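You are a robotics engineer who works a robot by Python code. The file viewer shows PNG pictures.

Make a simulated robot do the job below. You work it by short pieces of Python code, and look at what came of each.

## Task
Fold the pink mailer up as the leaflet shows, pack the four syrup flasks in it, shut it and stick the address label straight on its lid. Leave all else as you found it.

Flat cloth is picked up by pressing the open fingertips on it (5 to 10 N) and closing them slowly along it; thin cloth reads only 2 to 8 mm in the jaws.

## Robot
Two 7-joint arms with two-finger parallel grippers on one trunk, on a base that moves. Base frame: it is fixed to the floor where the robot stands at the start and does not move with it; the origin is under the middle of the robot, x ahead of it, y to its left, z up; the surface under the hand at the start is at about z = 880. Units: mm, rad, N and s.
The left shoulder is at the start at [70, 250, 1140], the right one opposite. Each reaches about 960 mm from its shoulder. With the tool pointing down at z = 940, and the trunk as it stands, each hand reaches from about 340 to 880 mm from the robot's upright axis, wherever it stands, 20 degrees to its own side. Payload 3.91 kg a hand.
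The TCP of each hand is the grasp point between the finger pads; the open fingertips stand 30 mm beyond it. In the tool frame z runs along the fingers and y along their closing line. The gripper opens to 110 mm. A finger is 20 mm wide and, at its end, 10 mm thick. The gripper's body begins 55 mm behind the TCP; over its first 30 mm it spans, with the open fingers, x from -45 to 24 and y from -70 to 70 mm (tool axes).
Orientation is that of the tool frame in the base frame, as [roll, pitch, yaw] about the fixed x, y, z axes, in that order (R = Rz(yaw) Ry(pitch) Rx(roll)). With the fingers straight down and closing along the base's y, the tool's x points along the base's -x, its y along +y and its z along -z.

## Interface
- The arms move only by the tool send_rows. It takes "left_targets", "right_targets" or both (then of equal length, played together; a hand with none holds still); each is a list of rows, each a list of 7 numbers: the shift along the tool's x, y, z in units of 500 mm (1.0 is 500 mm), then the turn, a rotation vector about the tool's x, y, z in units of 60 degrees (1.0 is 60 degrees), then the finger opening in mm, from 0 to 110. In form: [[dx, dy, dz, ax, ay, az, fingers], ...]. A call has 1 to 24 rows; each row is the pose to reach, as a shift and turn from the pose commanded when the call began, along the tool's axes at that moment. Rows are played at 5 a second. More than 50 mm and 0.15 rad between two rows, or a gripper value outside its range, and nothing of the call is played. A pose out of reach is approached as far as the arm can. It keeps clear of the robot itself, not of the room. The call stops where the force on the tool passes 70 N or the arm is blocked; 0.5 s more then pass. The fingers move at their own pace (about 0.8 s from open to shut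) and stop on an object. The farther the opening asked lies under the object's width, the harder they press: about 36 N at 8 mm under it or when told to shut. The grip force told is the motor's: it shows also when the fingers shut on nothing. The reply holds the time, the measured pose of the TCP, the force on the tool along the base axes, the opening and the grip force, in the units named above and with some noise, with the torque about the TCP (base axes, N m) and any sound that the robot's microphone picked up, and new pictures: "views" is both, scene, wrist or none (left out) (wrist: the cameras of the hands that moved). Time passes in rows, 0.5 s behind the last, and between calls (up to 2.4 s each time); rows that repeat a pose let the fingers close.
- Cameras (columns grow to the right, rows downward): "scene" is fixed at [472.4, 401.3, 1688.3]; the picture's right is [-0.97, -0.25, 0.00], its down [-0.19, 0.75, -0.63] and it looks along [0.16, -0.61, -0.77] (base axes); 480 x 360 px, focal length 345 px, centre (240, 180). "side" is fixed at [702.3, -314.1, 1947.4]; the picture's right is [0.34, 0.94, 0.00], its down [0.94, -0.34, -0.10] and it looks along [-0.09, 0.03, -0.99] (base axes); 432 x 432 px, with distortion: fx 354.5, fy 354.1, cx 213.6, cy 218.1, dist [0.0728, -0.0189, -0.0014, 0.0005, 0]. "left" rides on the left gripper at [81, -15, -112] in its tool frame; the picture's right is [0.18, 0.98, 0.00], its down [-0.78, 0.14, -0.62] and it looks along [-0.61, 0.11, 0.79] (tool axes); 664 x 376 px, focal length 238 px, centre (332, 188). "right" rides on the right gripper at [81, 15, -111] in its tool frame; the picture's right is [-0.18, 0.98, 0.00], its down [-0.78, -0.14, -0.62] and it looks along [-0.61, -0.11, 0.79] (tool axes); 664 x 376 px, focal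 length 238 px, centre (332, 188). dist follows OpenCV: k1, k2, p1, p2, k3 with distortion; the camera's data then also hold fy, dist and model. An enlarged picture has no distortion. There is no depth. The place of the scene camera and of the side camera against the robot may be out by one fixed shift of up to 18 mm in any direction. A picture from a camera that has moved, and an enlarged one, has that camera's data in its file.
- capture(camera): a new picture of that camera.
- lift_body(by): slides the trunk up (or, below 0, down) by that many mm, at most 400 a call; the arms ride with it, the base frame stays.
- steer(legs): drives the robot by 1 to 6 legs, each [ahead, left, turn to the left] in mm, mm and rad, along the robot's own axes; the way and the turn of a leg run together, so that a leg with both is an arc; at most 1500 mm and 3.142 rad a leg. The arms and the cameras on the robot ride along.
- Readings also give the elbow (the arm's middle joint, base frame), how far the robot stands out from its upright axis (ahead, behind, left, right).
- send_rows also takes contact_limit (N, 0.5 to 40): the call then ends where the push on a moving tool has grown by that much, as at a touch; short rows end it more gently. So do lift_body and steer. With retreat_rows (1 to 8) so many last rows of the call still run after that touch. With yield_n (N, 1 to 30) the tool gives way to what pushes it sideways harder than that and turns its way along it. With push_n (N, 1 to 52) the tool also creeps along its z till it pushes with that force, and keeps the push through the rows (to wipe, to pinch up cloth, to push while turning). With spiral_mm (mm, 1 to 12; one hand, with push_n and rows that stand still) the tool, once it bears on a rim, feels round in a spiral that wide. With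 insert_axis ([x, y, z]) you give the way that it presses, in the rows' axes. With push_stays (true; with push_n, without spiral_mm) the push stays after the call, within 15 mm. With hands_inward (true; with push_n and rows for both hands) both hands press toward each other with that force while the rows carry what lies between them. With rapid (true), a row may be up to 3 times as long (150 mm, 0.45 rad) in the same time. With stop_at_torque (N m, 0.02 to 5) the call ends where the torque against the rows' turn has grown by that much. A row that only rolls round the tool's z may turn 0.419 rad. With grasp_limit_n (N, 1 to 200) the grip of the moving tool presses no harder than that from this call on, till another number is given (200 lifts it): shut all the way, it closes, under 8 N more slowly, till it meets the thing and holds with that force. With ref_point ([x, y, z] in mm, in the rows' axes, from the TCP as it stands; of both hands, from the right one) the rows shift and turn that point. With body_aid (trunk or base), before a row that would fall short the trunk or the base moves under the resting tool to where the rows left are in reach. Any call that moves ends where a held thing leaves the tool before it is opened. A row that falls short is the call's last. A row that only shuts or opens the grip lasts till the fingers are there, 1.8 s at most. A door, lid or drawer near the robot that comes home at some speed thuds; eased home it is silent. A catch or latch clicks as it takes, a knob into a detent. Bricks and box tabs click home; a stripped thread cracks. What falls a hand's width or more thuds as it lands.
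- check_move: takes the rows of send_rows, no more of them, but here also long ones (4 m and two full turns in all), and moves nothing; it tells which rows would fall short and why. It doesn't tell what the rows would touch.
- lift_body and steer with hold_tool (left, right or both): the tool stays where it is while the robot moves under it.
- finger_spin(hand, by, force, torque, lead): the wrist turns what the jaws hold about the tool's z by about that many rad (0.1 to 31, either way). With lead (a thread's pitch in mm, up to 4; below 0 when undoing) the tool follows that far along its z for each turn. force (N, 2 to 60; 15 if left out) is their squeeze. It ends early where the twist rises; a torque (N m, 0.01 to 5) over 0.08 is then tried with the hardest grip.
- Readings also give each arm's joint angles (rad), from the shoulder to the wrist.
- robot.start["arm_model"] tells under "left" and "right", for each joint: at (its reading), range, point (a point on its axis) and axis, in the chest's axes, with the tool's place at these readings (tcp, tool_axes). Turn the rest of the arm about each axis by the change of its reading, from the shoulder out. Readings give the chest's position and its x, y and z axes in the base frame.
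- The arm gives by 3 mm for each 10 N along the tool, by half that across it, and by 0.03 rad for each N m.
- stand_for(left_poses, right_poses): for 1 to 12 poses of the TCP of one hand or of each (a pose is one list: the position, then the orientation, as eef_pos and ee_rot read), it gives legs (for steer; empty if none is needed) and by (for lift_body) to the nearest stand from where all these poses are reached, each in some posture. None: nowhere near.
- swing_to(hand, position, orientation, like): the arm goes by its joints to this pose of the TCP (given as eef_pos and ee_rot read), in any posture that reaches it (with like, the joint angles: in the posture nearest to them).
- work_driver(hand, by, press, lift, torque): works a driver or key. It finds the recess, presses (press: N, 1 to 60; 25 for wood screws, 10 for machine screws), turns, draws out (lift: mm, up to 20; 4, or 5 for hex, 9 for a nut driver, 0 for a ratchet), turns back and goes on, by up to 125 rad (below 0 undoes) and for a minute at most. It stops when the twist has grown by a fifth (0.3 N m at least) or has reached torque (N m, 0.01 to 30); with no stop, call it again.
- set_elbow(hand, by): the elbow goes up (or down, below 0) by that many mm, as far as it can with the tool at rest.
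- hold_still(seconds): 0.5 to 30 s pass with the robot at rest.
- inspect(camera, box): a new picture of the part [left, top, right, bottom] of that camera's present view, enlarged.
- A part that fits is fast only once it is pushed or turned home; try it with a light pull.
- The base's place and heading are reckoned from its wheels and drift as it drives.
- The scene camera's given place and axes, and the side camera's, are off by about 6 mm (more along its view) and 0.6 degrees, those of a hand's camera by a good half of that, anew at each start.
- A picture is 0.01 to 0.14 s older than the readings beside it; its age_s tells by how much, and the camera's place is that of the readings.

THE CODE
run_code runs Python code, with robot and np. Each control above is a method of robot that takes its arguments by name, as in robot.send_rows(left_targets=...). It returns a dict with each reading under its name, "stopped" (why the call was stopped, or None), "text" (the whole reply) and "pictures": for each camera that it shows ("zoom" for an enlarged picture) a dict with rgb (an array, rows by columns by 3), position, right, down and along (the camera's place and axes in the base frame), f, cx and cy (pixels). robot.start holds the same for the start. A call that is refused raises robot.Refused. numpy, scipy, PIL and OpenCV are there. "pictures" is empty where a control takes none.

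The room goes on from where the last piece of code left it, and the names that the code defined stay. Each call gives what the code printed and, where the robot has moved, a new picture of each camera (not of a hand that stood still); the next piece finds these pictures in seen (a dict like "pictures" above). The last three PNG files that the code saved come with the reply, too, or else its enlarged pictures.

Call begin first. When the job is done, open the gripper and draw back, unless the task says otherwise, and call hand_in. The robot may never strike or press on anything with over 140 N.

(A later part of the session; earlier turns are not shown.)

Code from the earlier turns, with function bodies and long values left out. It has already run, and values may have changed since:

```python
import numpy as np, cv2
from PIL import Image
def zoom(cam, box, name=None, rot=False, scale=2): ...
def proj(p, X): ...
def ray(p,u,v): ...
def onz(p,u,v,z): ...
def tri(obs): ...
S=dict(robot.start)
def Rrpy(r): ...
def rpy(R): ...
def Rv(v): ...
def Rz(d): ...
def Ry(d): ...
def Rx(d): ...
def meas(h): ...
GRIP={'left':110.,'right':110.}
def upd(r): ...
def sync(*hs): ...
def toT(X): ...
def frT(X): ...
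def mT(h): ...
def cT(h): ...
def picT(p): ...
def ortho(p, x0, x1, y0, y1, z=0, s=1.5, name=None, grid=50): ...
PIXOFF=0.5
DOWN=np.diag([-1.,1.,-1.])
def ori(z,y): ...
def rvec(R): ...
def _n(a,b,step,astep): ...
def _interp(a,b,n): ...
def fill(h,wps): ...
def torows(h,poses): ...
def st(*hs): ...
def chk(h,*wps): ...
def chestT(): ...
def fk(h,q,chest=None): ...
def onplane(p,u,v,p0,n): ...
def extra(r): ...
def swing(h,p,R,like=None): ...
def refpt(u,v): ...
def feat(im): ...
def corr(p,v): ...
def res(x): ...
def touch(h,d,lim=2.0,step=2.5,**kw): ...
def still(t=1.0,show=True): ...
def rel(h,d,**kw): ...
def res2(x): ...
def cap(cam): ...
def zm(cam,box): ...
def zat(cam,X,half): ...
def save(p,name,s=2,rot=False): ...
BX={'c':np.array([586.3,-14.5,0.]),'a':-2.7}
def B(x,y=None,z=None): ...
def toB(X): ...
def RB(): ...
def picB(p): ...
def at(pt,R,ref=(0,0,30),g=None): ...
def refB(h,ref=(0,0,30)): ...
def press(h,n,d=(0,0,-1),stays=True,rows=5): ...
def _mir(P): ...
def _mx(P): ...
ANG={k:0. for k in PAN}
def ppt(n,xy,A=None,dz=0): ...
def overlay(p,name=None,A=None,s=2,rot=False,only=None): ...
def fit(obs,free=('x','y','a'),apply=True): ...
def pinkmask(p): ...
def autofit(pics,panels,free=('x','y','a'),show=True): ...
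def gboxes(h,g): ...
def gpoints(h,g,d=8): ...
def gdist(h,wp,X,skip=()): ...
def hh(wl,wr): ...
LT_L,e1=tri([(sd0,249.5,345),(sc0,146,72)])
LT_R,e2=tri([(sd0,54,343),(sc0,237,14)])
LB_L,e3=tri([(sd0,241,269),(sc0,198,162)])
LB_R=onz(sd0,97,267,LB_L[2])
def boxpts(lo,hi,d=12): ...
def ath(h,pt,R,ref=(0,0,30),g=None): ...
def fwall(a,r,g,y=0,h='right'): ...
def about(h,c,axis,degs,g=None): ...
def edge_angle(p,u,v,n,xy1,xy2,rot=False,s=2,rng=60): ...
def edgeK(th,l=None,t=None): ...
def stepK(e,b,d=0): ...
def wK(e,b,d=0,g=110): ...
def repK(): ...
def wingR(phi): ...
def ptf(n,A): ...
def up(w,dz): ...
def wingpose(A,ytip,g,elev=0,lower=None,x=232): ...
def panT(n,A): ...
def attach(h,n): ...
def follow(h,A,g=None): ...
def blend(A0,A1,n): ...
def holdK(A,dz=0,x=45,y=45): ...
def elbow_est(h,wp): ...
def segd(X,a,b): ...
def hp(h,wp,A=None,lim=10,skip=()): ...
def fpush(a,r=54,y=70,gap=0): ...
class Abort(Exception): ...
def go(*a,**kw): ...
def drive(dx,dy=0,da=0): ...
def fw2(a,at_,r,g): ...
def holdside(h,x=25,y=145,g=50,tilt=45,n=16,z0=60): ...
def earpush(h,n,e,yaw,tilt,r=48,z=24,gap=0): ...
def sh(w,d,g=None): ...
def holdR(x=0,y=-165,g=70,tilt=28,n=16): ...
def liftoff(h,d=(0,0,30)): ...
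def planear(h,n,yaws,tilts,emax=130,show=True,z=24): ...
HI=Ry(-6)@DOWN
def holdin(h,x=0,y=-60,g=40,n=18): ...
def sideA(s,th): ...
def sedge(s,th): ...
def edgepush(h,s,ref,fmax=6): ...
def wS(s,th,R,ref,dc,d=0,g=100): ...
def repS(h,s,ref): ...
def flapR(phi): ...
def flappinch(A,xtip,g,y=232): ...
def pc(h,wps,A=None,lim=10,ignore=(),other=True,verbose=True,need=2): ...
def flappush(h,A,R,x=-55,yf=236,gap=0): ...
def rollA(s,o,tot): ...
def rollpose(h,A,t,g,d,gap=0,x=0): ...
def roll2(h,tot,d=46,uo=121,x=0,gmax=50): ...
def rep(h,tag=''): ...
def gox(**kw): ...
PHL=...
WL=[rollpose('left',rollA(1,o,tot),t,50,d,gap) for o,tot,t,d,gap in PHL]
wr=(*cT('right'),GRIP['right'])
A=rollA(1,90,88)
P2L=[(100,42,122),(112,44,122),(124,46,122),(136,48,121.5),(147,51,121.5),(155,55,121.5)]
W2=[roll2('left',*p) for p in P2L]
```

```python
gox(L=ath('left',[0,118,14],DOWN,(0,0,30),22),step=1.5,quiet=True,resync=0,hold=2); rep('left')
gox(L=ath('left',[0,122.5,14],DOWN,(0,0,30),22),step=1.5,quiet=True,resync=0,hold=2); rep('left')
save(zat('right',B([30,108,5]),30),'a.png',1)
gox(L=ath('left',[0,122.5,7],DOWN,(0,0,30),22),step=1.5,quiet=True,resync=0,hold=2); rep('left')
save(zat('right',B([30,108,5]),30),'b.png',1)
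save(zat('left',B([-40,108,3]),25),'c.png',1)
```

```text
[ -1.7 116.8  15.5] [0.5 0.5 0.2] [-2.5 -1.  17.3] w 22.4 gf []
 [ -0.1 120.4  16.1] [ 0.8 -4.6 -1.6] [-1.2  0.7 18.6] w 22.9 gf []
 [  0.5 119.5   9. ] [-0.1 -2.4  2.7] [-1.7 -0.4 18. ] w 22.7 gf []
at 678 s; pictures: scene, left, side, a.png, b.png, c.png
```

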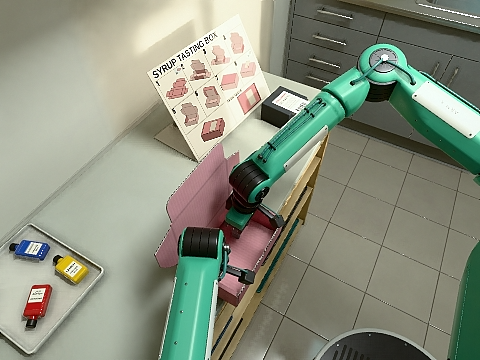

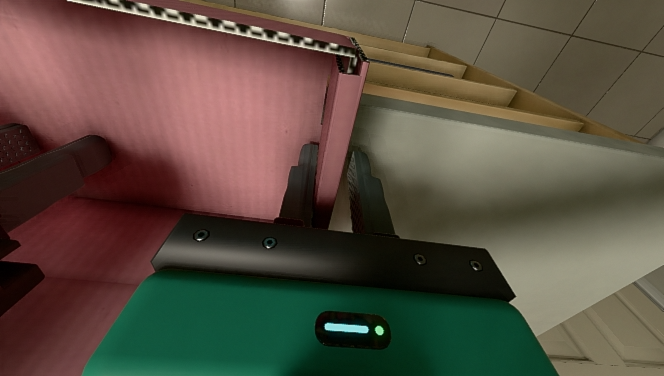

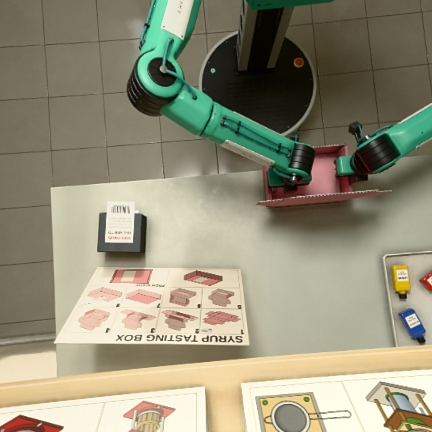

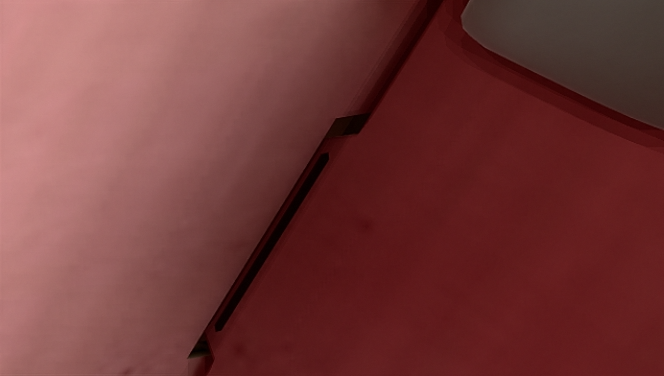

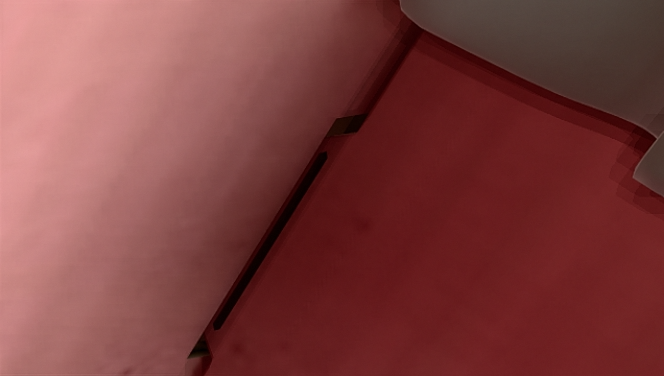

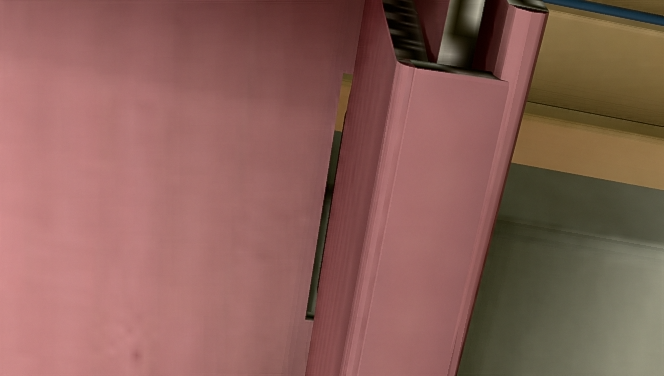

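```python
gox(L=ath('left',[0,117,9],DOWN,(0,0,30),22),step=1,quiet=True,resync=0,hold=2); rep('left')
save(zat('right',B([30,108,5]),30),'a.png',1)
gox(L=ath('left',[0,113.5,10],DOWN,(0,0,30),22),step=1,quiet=True,resync=0,hold=2); rep('left')
save(zat('right',B([30,108,5]),30),'b.png',1)
save(zat('left',B([-40,108,3]),25),'c.png',1)
```

```text
[  0.6 115.3  10.9] [-0.6  0.5  0.8] [-2.1 -0.8 17.8] w 22.1 gf []
 [ -0.9 111.9  11.4] [ 0.6  0.2 -0.2] [-0.8 -2.  17.4] w 22.1 gf []
at 681 s; pictures: scene, left, side, a.png, b.png, c.png
```

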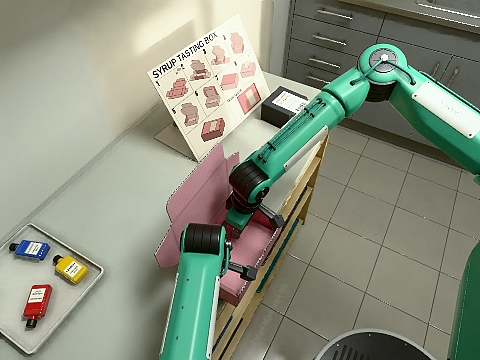

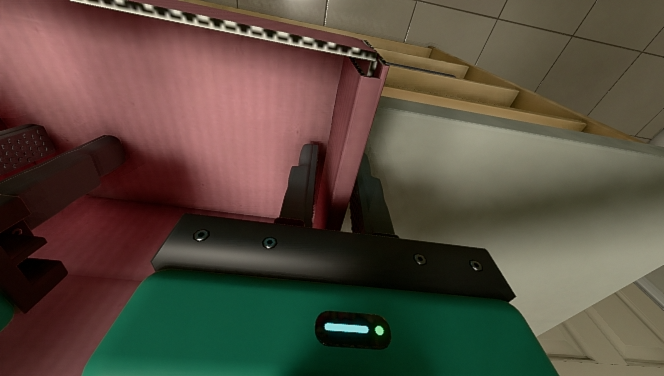

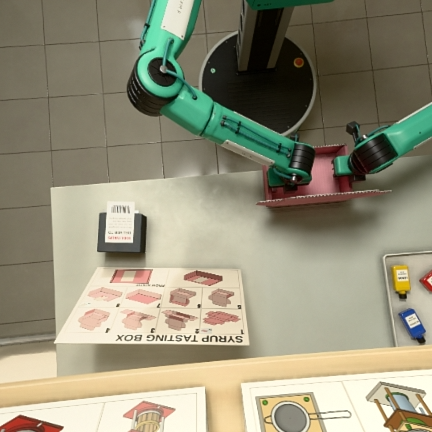

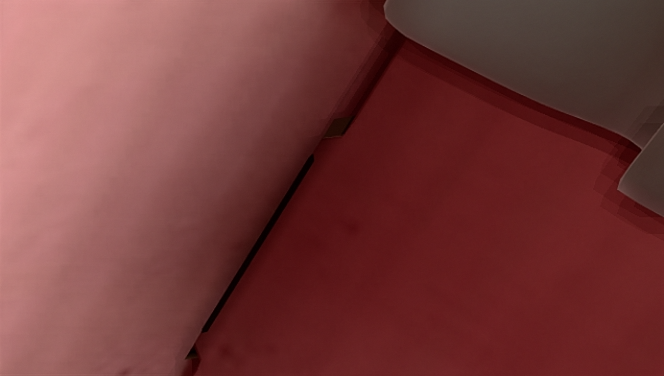

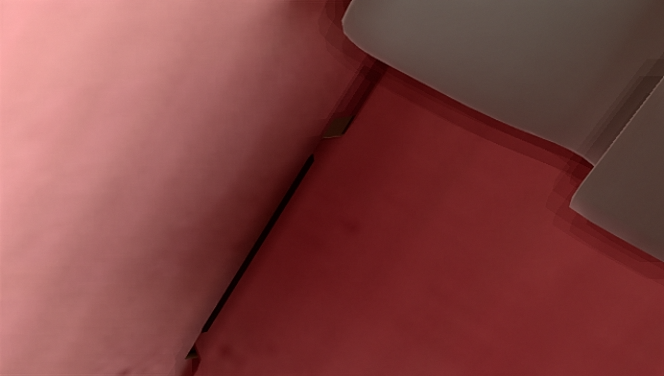

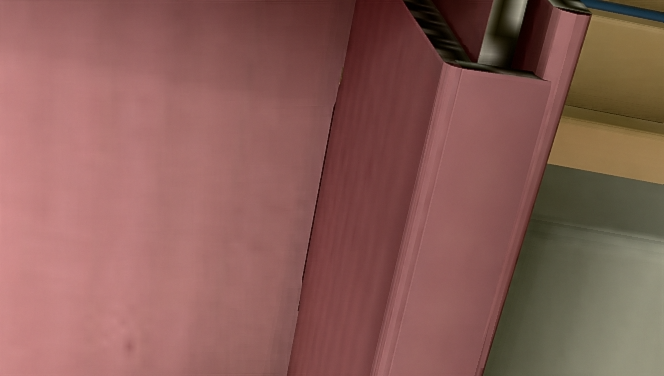

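```python
gox(L=ath('left',[0,113.5,12],DOWN,(0,0,30),32),step=5,quiet=True,hold=1)
gox(L=ath('left',[0,113.5,90],DOWN,(0,0,30),32),step=15,quiet=True); rep('left')
ANG.update(oL=90.,sL=85.,iL=95.)
gox(L=ath('left',[0,108,84],DOWN,(0,0,30),0),step=5,quiet=True,hold=3); rep('left')
touch('left',[0,0,-16],lim=3,quiet=True); rep('left')
for k in range(3):
    rel('left',[0,0,-1.6],quiet=True,resync=0,hold=1); rep('left')
    if S['left_ft_force'][2]>14: break
save(zat('right',B([30,108,5]),30),'b.png',1)
```

```text
[  0.3 114.1  91.6] [ 0.2 -1.3  0.1] [-2.1 -0.7 17.2] w 32.5 gf []
 [  0.2 107.3  84.9] [ 0.1 -0.2  0. ] [-2.2 -0.8 18. ] w 0.0 gf []
   > heard: click, click
   > stopped in row 7 (left hand): the force on the tool changed by as much as was asked; the commanded pose now lies on the row's line, as far along as the tool got
 [ -1.1 108.8  72.9] [-0.2  0.   2. ] [-1.7 -1.  17.9] w 0.0 gf []
 [ -1.1 108.8  72.8] [-1.6  0.2  3.5] [-1.5  0.1 16.2] w 0.0 gf []
 [ -1.1 108.8  72.6] [-0.9  0.2  7.9] [-0.9 -1.  18.1] w 0.0 gf []
 [ -1.1 108.8  72.5] [-1.5  0.6  8.5] [-1.7 -0.2 16.6] w 0.0 gf []
at 688 s; pictures: scene, left, side, b.png
```

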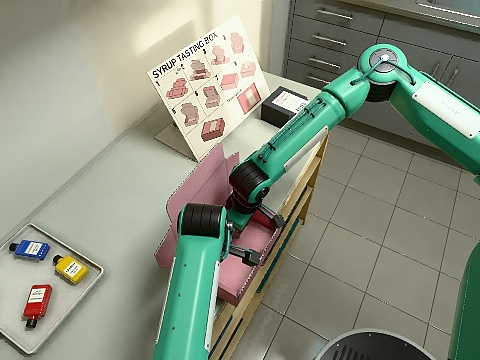

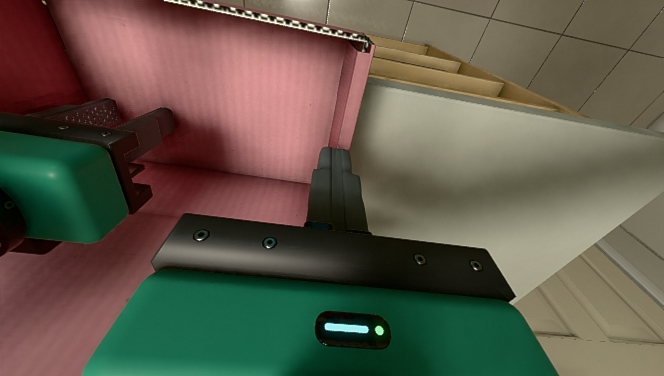

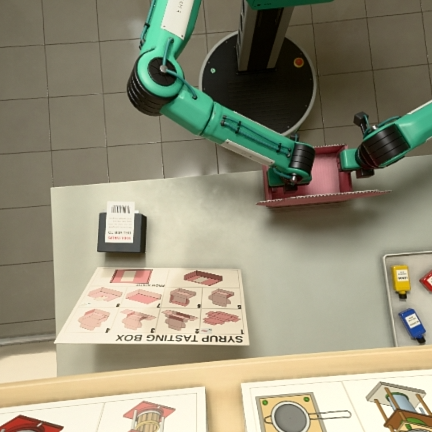

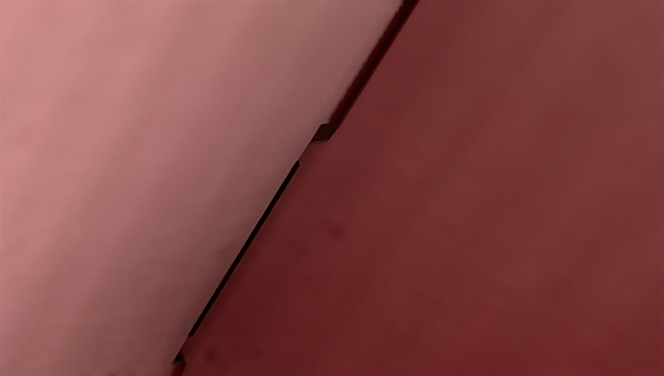

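```python
rel('left',[0,0,14],step=4,quiet=True,resync=0); sync('left'); rep('left')
save(zat('right',B([30,108,5]),30),'a.png',1)
gox(L=ath('left',[0,113.5,110],DOWN,(0,0,30),40),step=15,quiet=True)
liftoff('right',(0,0,30))
gox(R=ath('right',[0,-108,90],DOWN,(0,0,30),0),step=15,quiet=True,hold=2) if False else None
w=[ath('right',[12,-66,95],HI,(10,0,30),36),ath('right',[0,-108,95],DOWN,(0,0,30),0),ath('right',[0,-108,82],DOWN,(0,0,30),0)]
pc('right',w,ignore=('base',)); go(R=w,quiet=True,hold=1)
save(zat('left',B([30,-108,5]),30),'b.png',1)
touch('right',[0,0,-14],lim=3,quiet=True); rep('right')
rel('right',[0,0,-3],quiet=True,resync=0,hold=1); rep('right')
rel('right',[0,0,25],step=6,quiet=True,resync=0); sync('right')
save(zat('left',B([30,-108,5]),30),'c.png',1)
```

```text
[ -1.6 108.6  81.5] [0.4 0.9 0.2] [-1.6 -0.5 18.5] w 0.0 gf []
path right {}
   > stopped in row 6 (right hand): the force on the tool changed by as much as was asked; the commanded pose now lies on the row's line, as far along as the tool got
 [   1.8 -108.2   72. ] [-0.3 -0.2  0.1] [ 0.4  0.  -0.3] w 0.0 gf [26.0, [-2.2, -1.17, 17.92]]
 [   1.7 -108.3   71.6] [-0.7 -0.1  5.8] [-0.9 -0.1  0. ] w 0.0 gf [26.3, [-2.2, -1.17, 17.92]]
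at 697 s; pictures: scene, right, left, side, a.png, b.png, c.png
```

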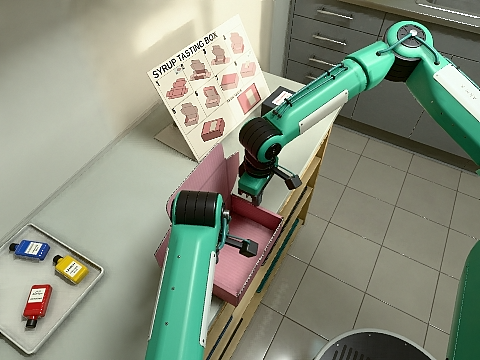

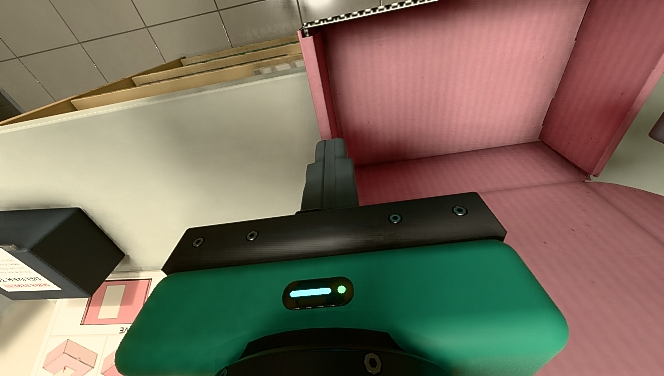

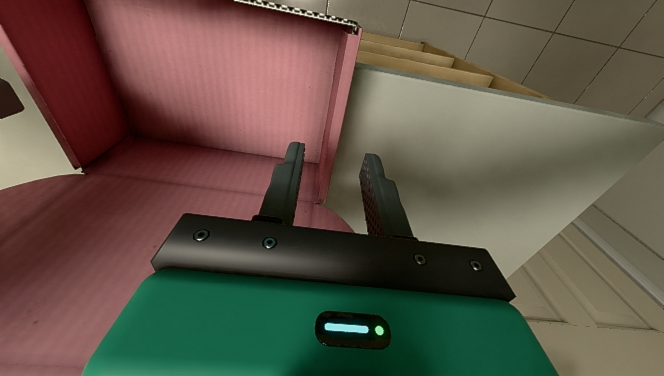

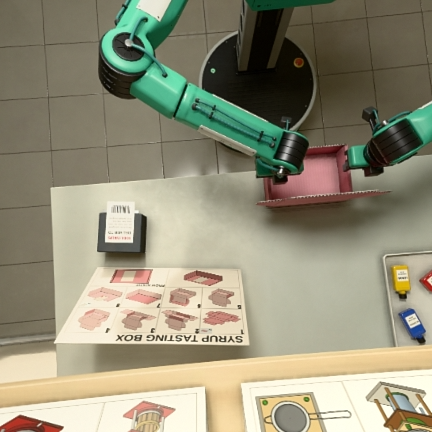

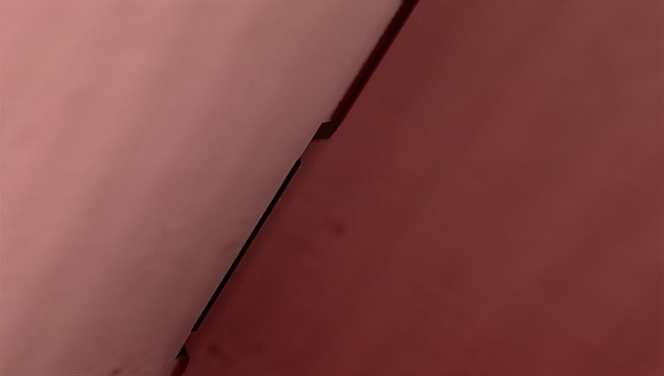

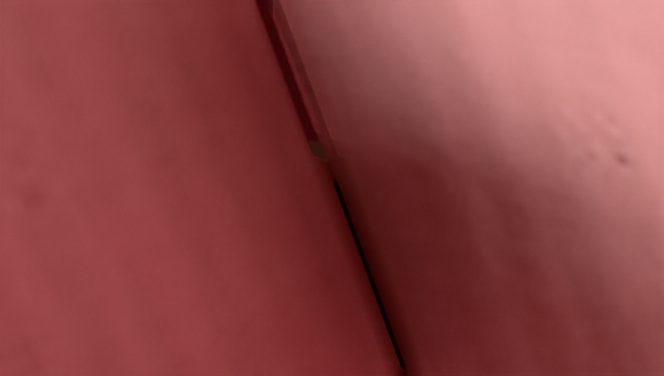

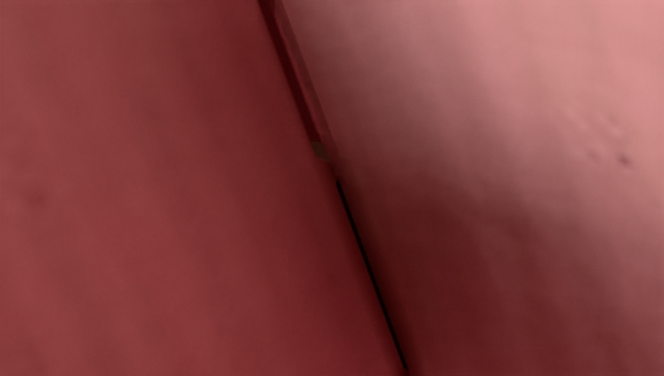

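```python
ANG.update(oL=90.,sL=90.,iL=90.)
go(L=ath('left',[-30,300,170],DOWN,(0,0,30),40),quiet=True)
go(R=[ath('right',[0,-113,92],DOWN,(0,0,30),34),ath('right',[0,-113,35],DOWN,(0,0,30),34)],step=12,quiet=True,hold=1); rep('right')
gox(R=(None,None,4),hold=4,quiet=True,resync=0); rep('right')
p0,R0=cT('right')
gox(R=[(p0+[4,0,1.0],R0),(p0+[112,0,1.0],R0),(p0+[115,0,0],R0)],step=10,quiet=True,resync=0,hold=1); rep('right')
BX['c'][0]+=115
gox(R=(None,None,34),hold=3,quiet=True); rep('right')
go(R=[ath('right',[0,-113,100],DOWN,(0,0,30),34),ath('right',[-80,-260,160],DOWN,(0,0,30),34)],quiet=True)
pd=cap('side'); ps=cap('scene')
autofit([pd,ps],['lid','tuck','wL','wR','F'],free=('x','y','a','K'))
overlay(pd,'a.png'); overlay(ps,'b.png')
```

```text
[   1.  -116.1   35.3] [-0.2  0.4  0.3] [1.1 0.3 0. ] w 34.1 gf [0.0, [-2.2, -1.17, 17.92]]
 [   1.3 -115.8   35.5] [-0.1  0.   0.5] [0.2 0.5 0. ] w 9.1 gf [24.2, [-0.37, 0.08, 0.09]]
 [ 116.7 -114.    36.9] [-0.6 -1.4 -0.5] [0.3 0.2 0.5] w 9.1 gf [24.3, [-0.37, 0.08, 0.09]]
 [   1.2 -114.8   36.9] [ 0.3 -0.2  0.7] [-0.6  0.   0.2] w 34.3 gf [0.1, [-0.18, -0.18, 0.16]]
{'x': 560.11, 'y': -0.99, 'a': 0.05, 'K': 87.08} inliers 0.35
at 710 s; pictures: scene, right, left, side, a.png, b.png
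```

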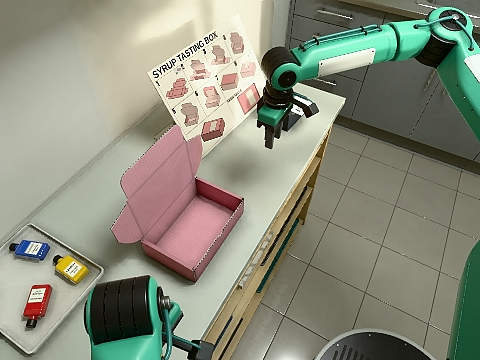

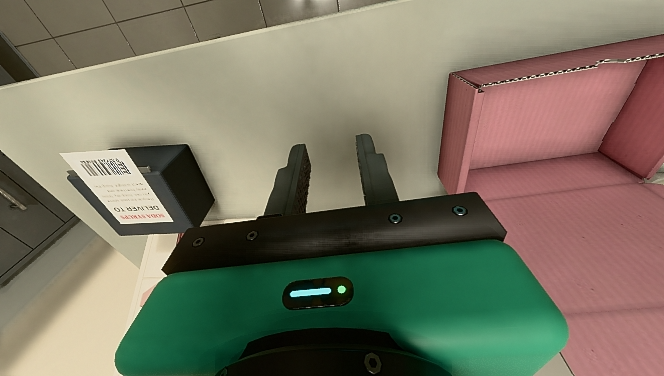

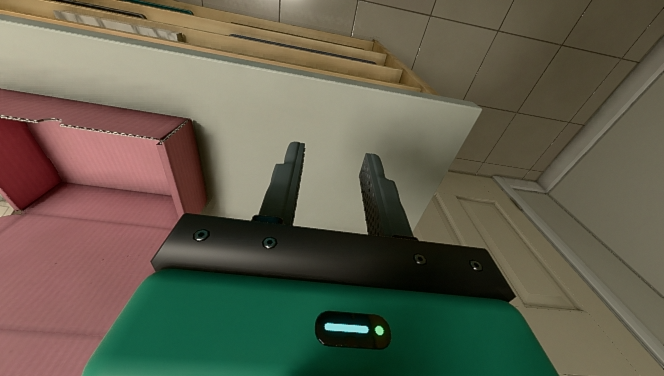

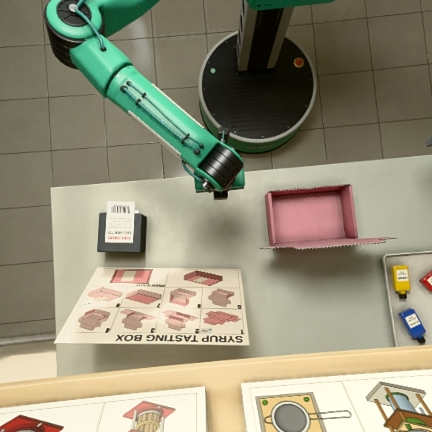

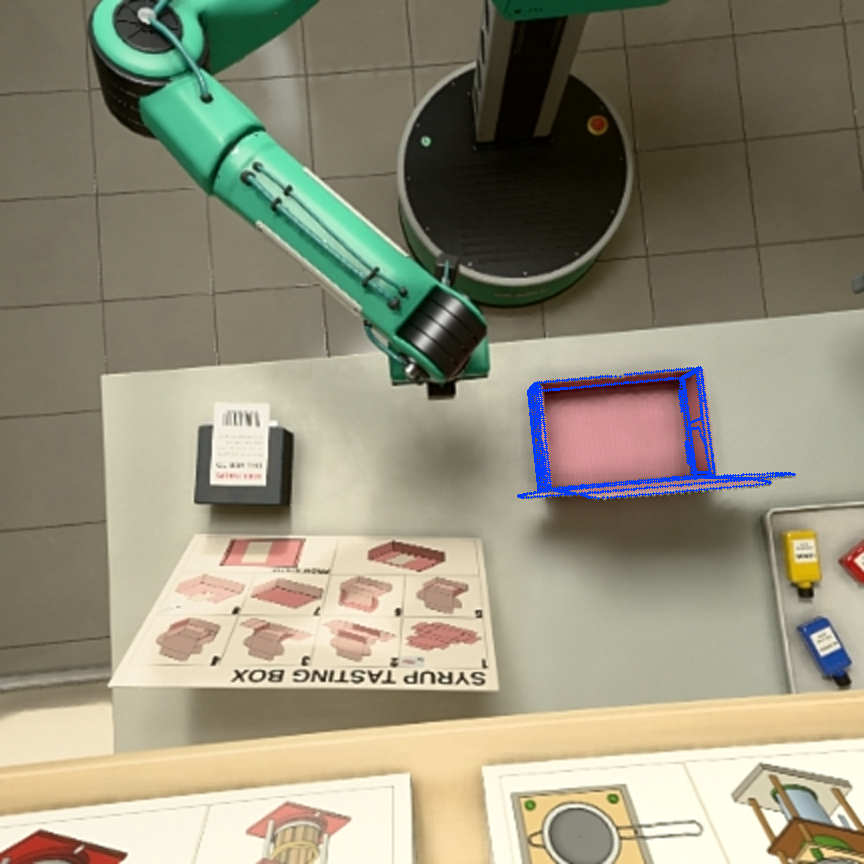

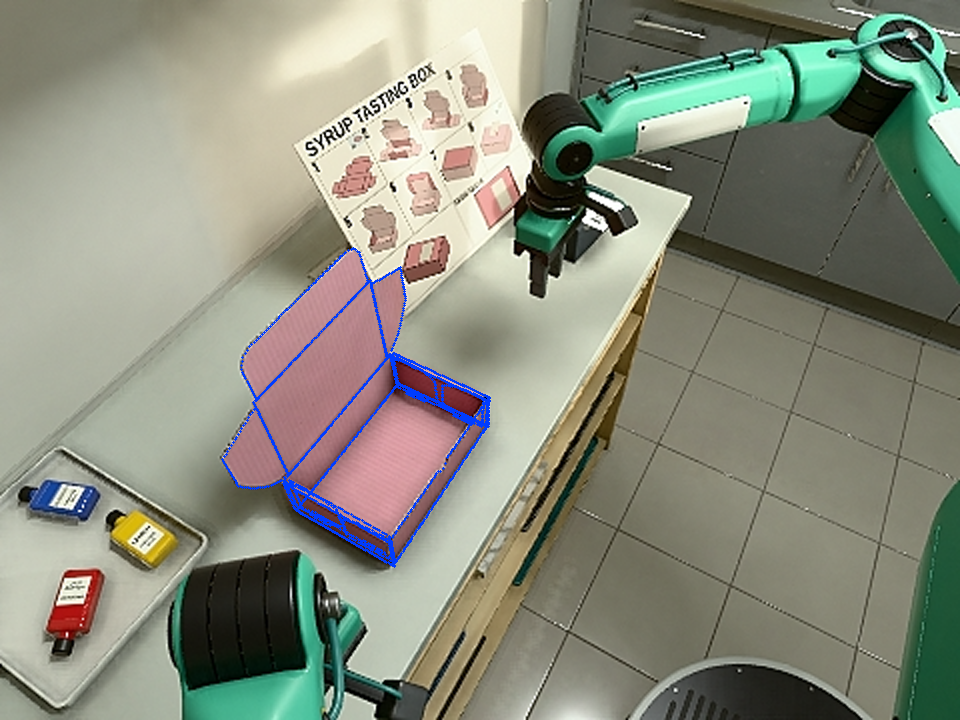

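```python
w=[(np.array([270,-420,200.]),DOWN,40)]
chk('right',*w); go(R=w)
print(LT_L,LT_R,LB_L,LB_R)
def rect(p,u0,u1,v0,v1,W,name=None):
    TL,TR,BL,BR=[np.array(v,float) for v in(LT_L,LT_R,LB_L,LB_R)]
    if BL.size==2: BL=np.append(BL,0); BR=np.append(BR,0)
    wd=np.linalg.norm(TR-TL); ht=np.linalg.norm(BL-TL); H=int(W*(v1-v0)*ht/((u1-u0)*wd))
    u=(u0+(u1-u0)*(np.arange(W)+.5)/W)[None,:,None]; v=(v0+(v1-v0)*(np.arange(H)+.5)/H)[:,None,None]
    X=(TL*(1-u)+TR*u)*(1-v)+(BL*(1-u)+BR*u)*v
    if p is None: return X[H//2,W//2]
    uv=proj(p,X).astype(np.float32)-PIXOFF
    im=cv2.remap(np.ascontiguousarray(p['rgb']),uv[...,0].astype(np.float32),uv[...,1].astype(np.float32),cv2.INTER_CUBIC)
    if name: Image.fromarray(im).save(name)
    return im
rect(zat('scene',rect(None,0,1,0,1,100),230),0,1,0,1,1100,'a.png')
rect(zat('scene',rect(None,.5,1,.66,1,100),90),.5,1,.66,1,1000,'b.png')
rect(zat('side',rect(None,.5,1,.66,1,100),110),.5,1,.66,1,1000,'c.png')
```

```text
every row is in reach
R p=[ 269.5 -421.3  199.2] z=[0.0, -0.0, -1.0] y=[-0.0, 1.0, -0.0] F=[ 0.9 -0.9  0.4] M=[-0.0, -0.02, 0.02] w=39.7 gf=0.0 elb=[ -22.7 -647.1  324. ]
[ 848.3 -224.3  269.5] [ 807.4 -645.1  262.7] [ 698.6 -208.8    8. ] [ 653.9 -631.1    8. ]
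at 712 s; pictures: scene, right, side, a.png, b.png, c.png
```

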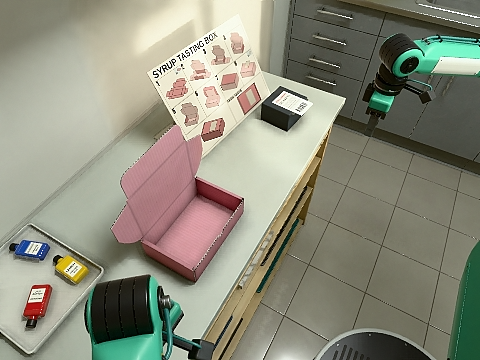

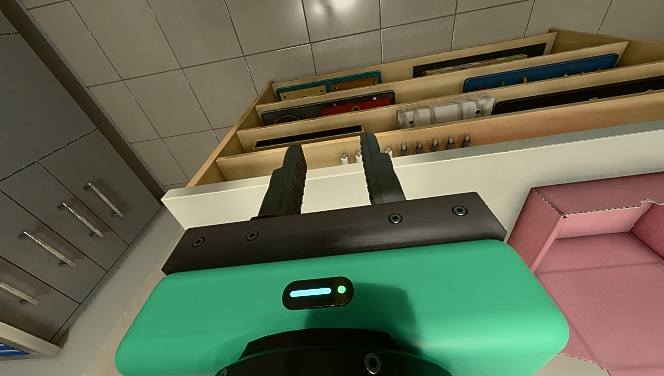

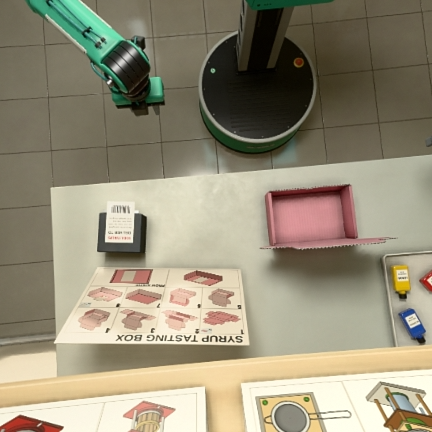

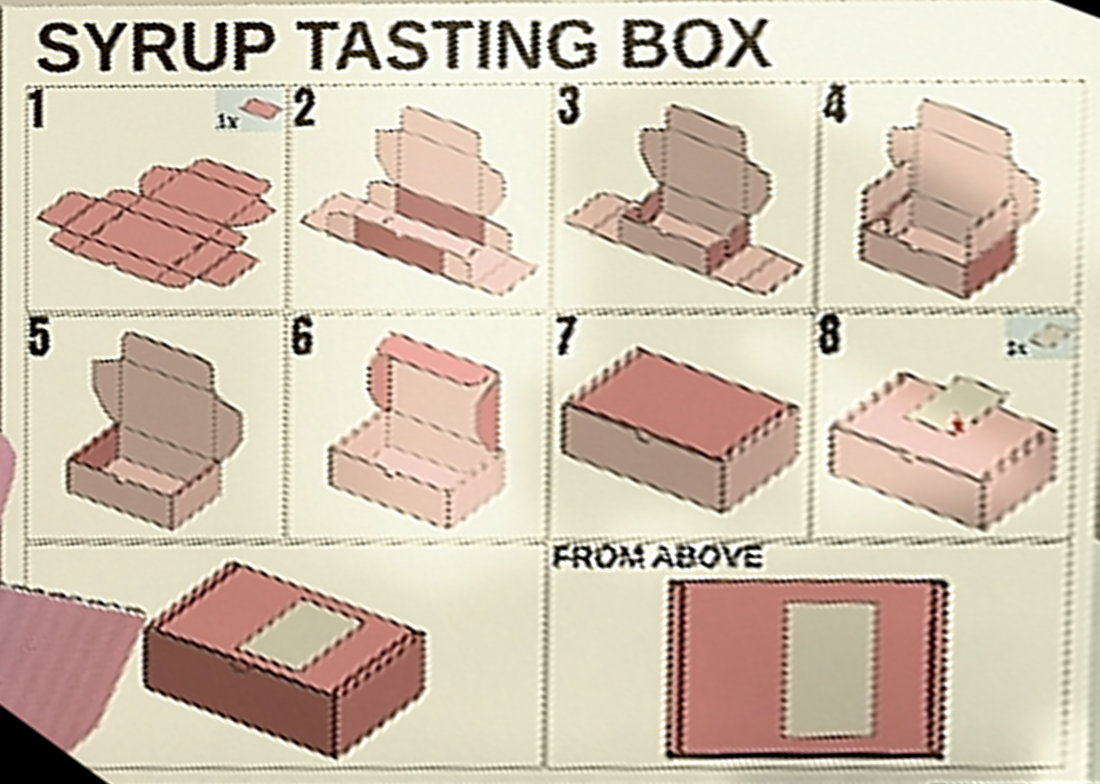

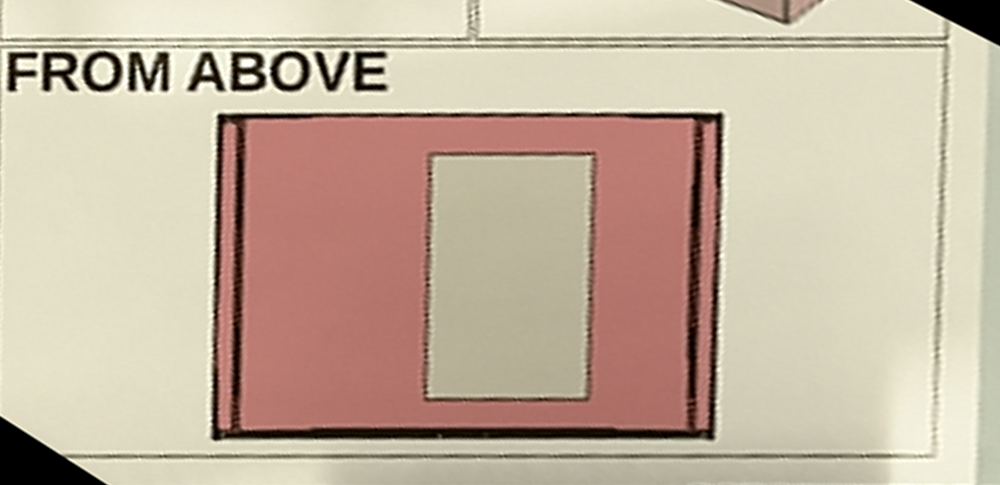

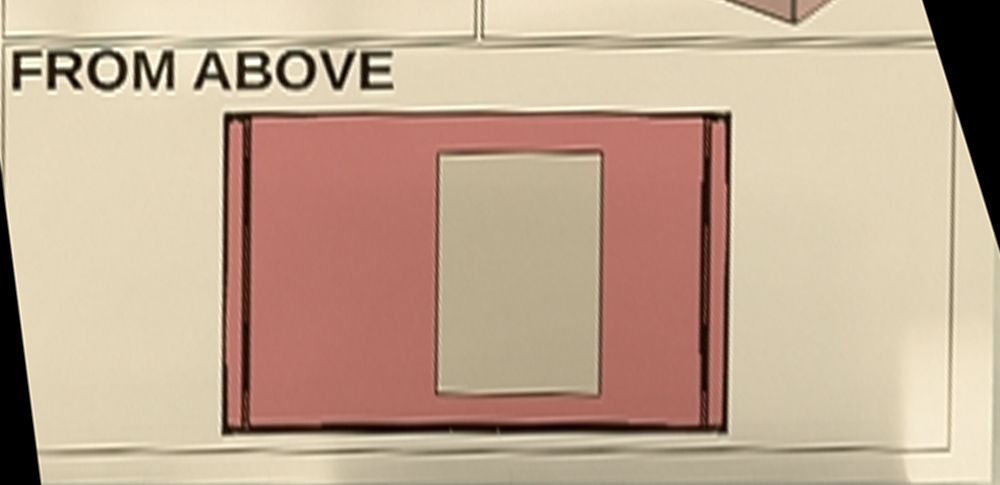

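```python
LABT=np.array([-0.5,-19.8])
drive(215,150)
st()
w=[(np.array([800,320,200.]),DOWN,80)]
chk('left',*w); go(L=w)
pl=cap('left'); save(pl,'a.png',2,True)
ortho(pl,680,1000,180,460,25,3,'b.png')
```

```text
robot at [ 69.4 149. ] -0.256
L p=[637.7 450.7 201.2] z=[-0.0, -0.0, -1.0] y=[0.0, 1.0, -0.0] F=[-0.3  0.6 -0.5] M=[-0.0, 0.01, -0.01] w=39.9 gf=0.0 elb=[383.1 714.1 308.1]
R p=[ 490.  -270.4  198.3] z=[-0.0, -0.0, -1.0] y=[-0.0, 1.0, -0.0] F=[-0.6  0.3 -0.4] M=[0.01, 0.01, 0.03] w=39.7 gf=0.0 elb=[ 196.9 -496.7  325.4]
every row is in reach
L p=[799.7 319.1 200. ] z=[0.0, 0.0, -1.0] y=[0.0, 1.0, 0.0] F=[-0.7  0.1 -0.3] M=[0.02, 0.01, 0.02] w=79.6 gf=0.0 elb=[507.8 542.7 322.2]
at 717 s; pictures: scene, right, left, side, a.png, b.png
```

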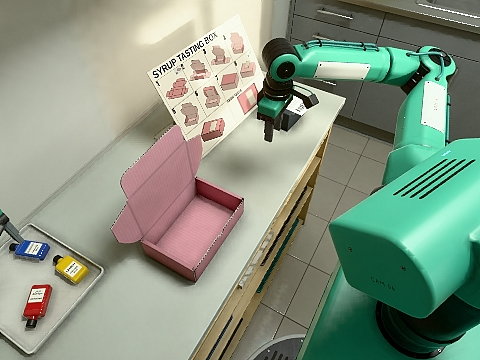

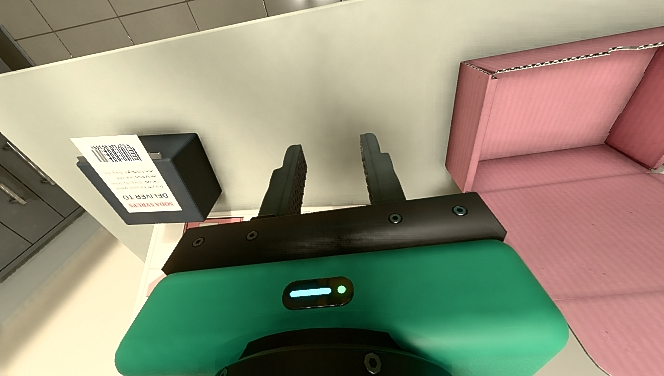

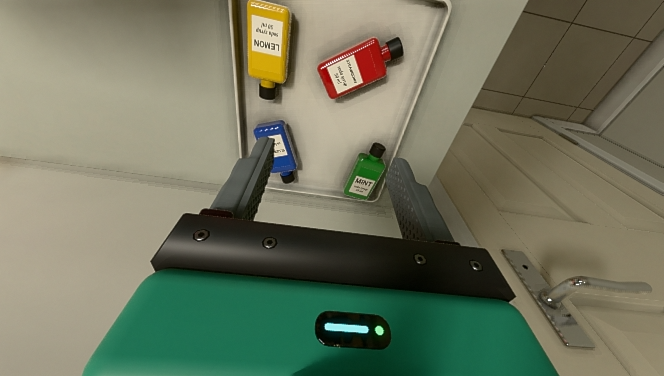

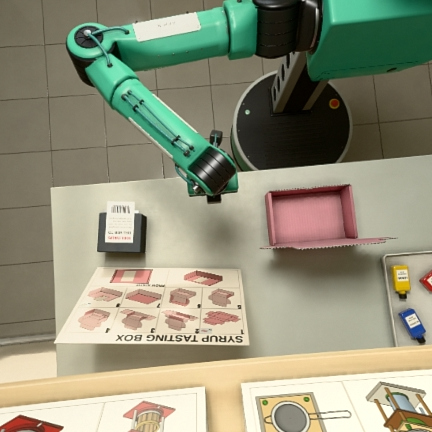

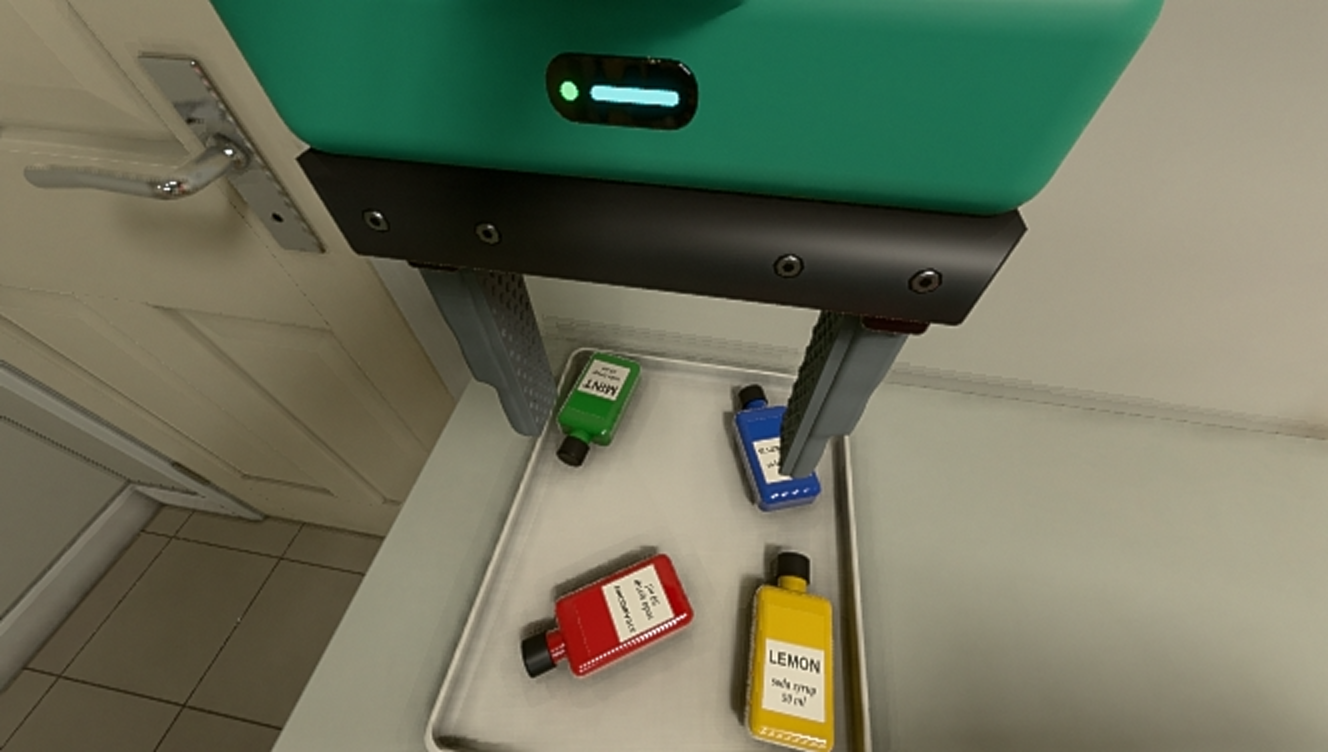

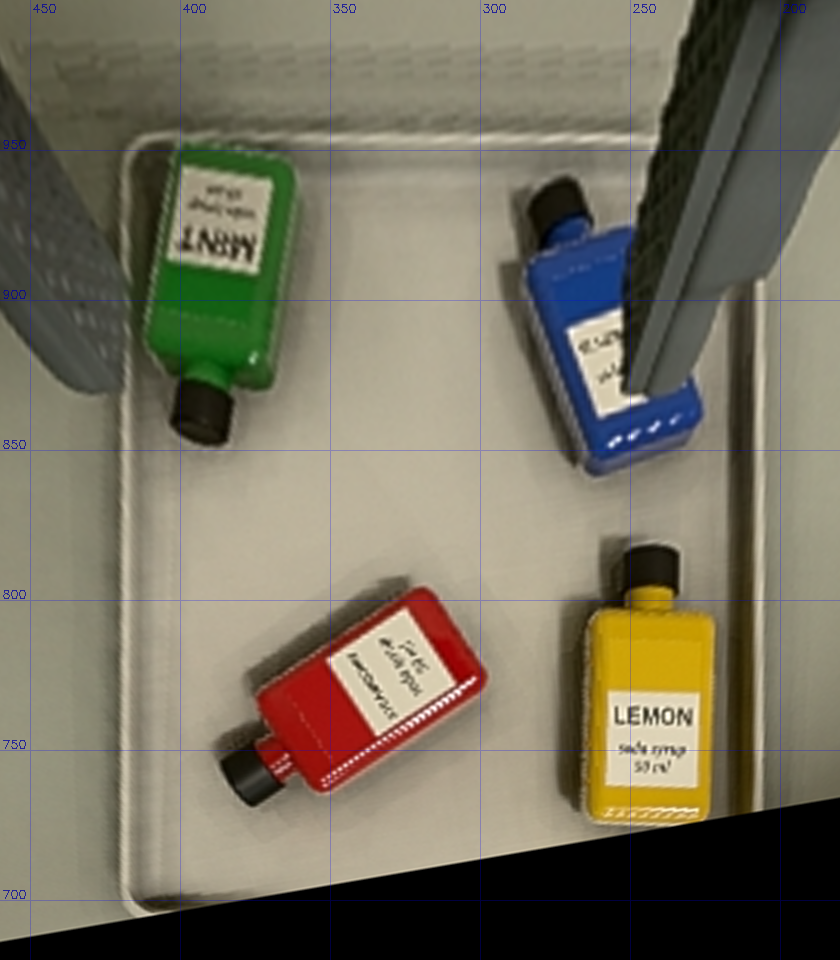

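```python
pl1=zat('left',[825,315,20],150)
w=[(np.array([880,350,190.]),DOWN,110)]
chk('left',*w); go(L=w,hold=1)
pl2=zat('left',[830,315,20],135)
ortho(pl1,690,970,195,435,22,3.3,'a.png'); ortho(pl2,690,970,195,435,22,3.3,'b.png')
overlay(cap('right'),'c.png')
```

```text
every row is in reach
L p=[880.  351.9 190.9] z=[-0.0, 0.0, -1.0] y=[-0.0, 1.0, 0.0] F=[-0.3 -0.1 -0.4] M=[-0.04, -0.02, 0.02] w=109.9 gf=0.1 elb=[525.2 471.6 326.5]
at 718 s; pictures: scene, left, side, a.png, b.png, c.png
```

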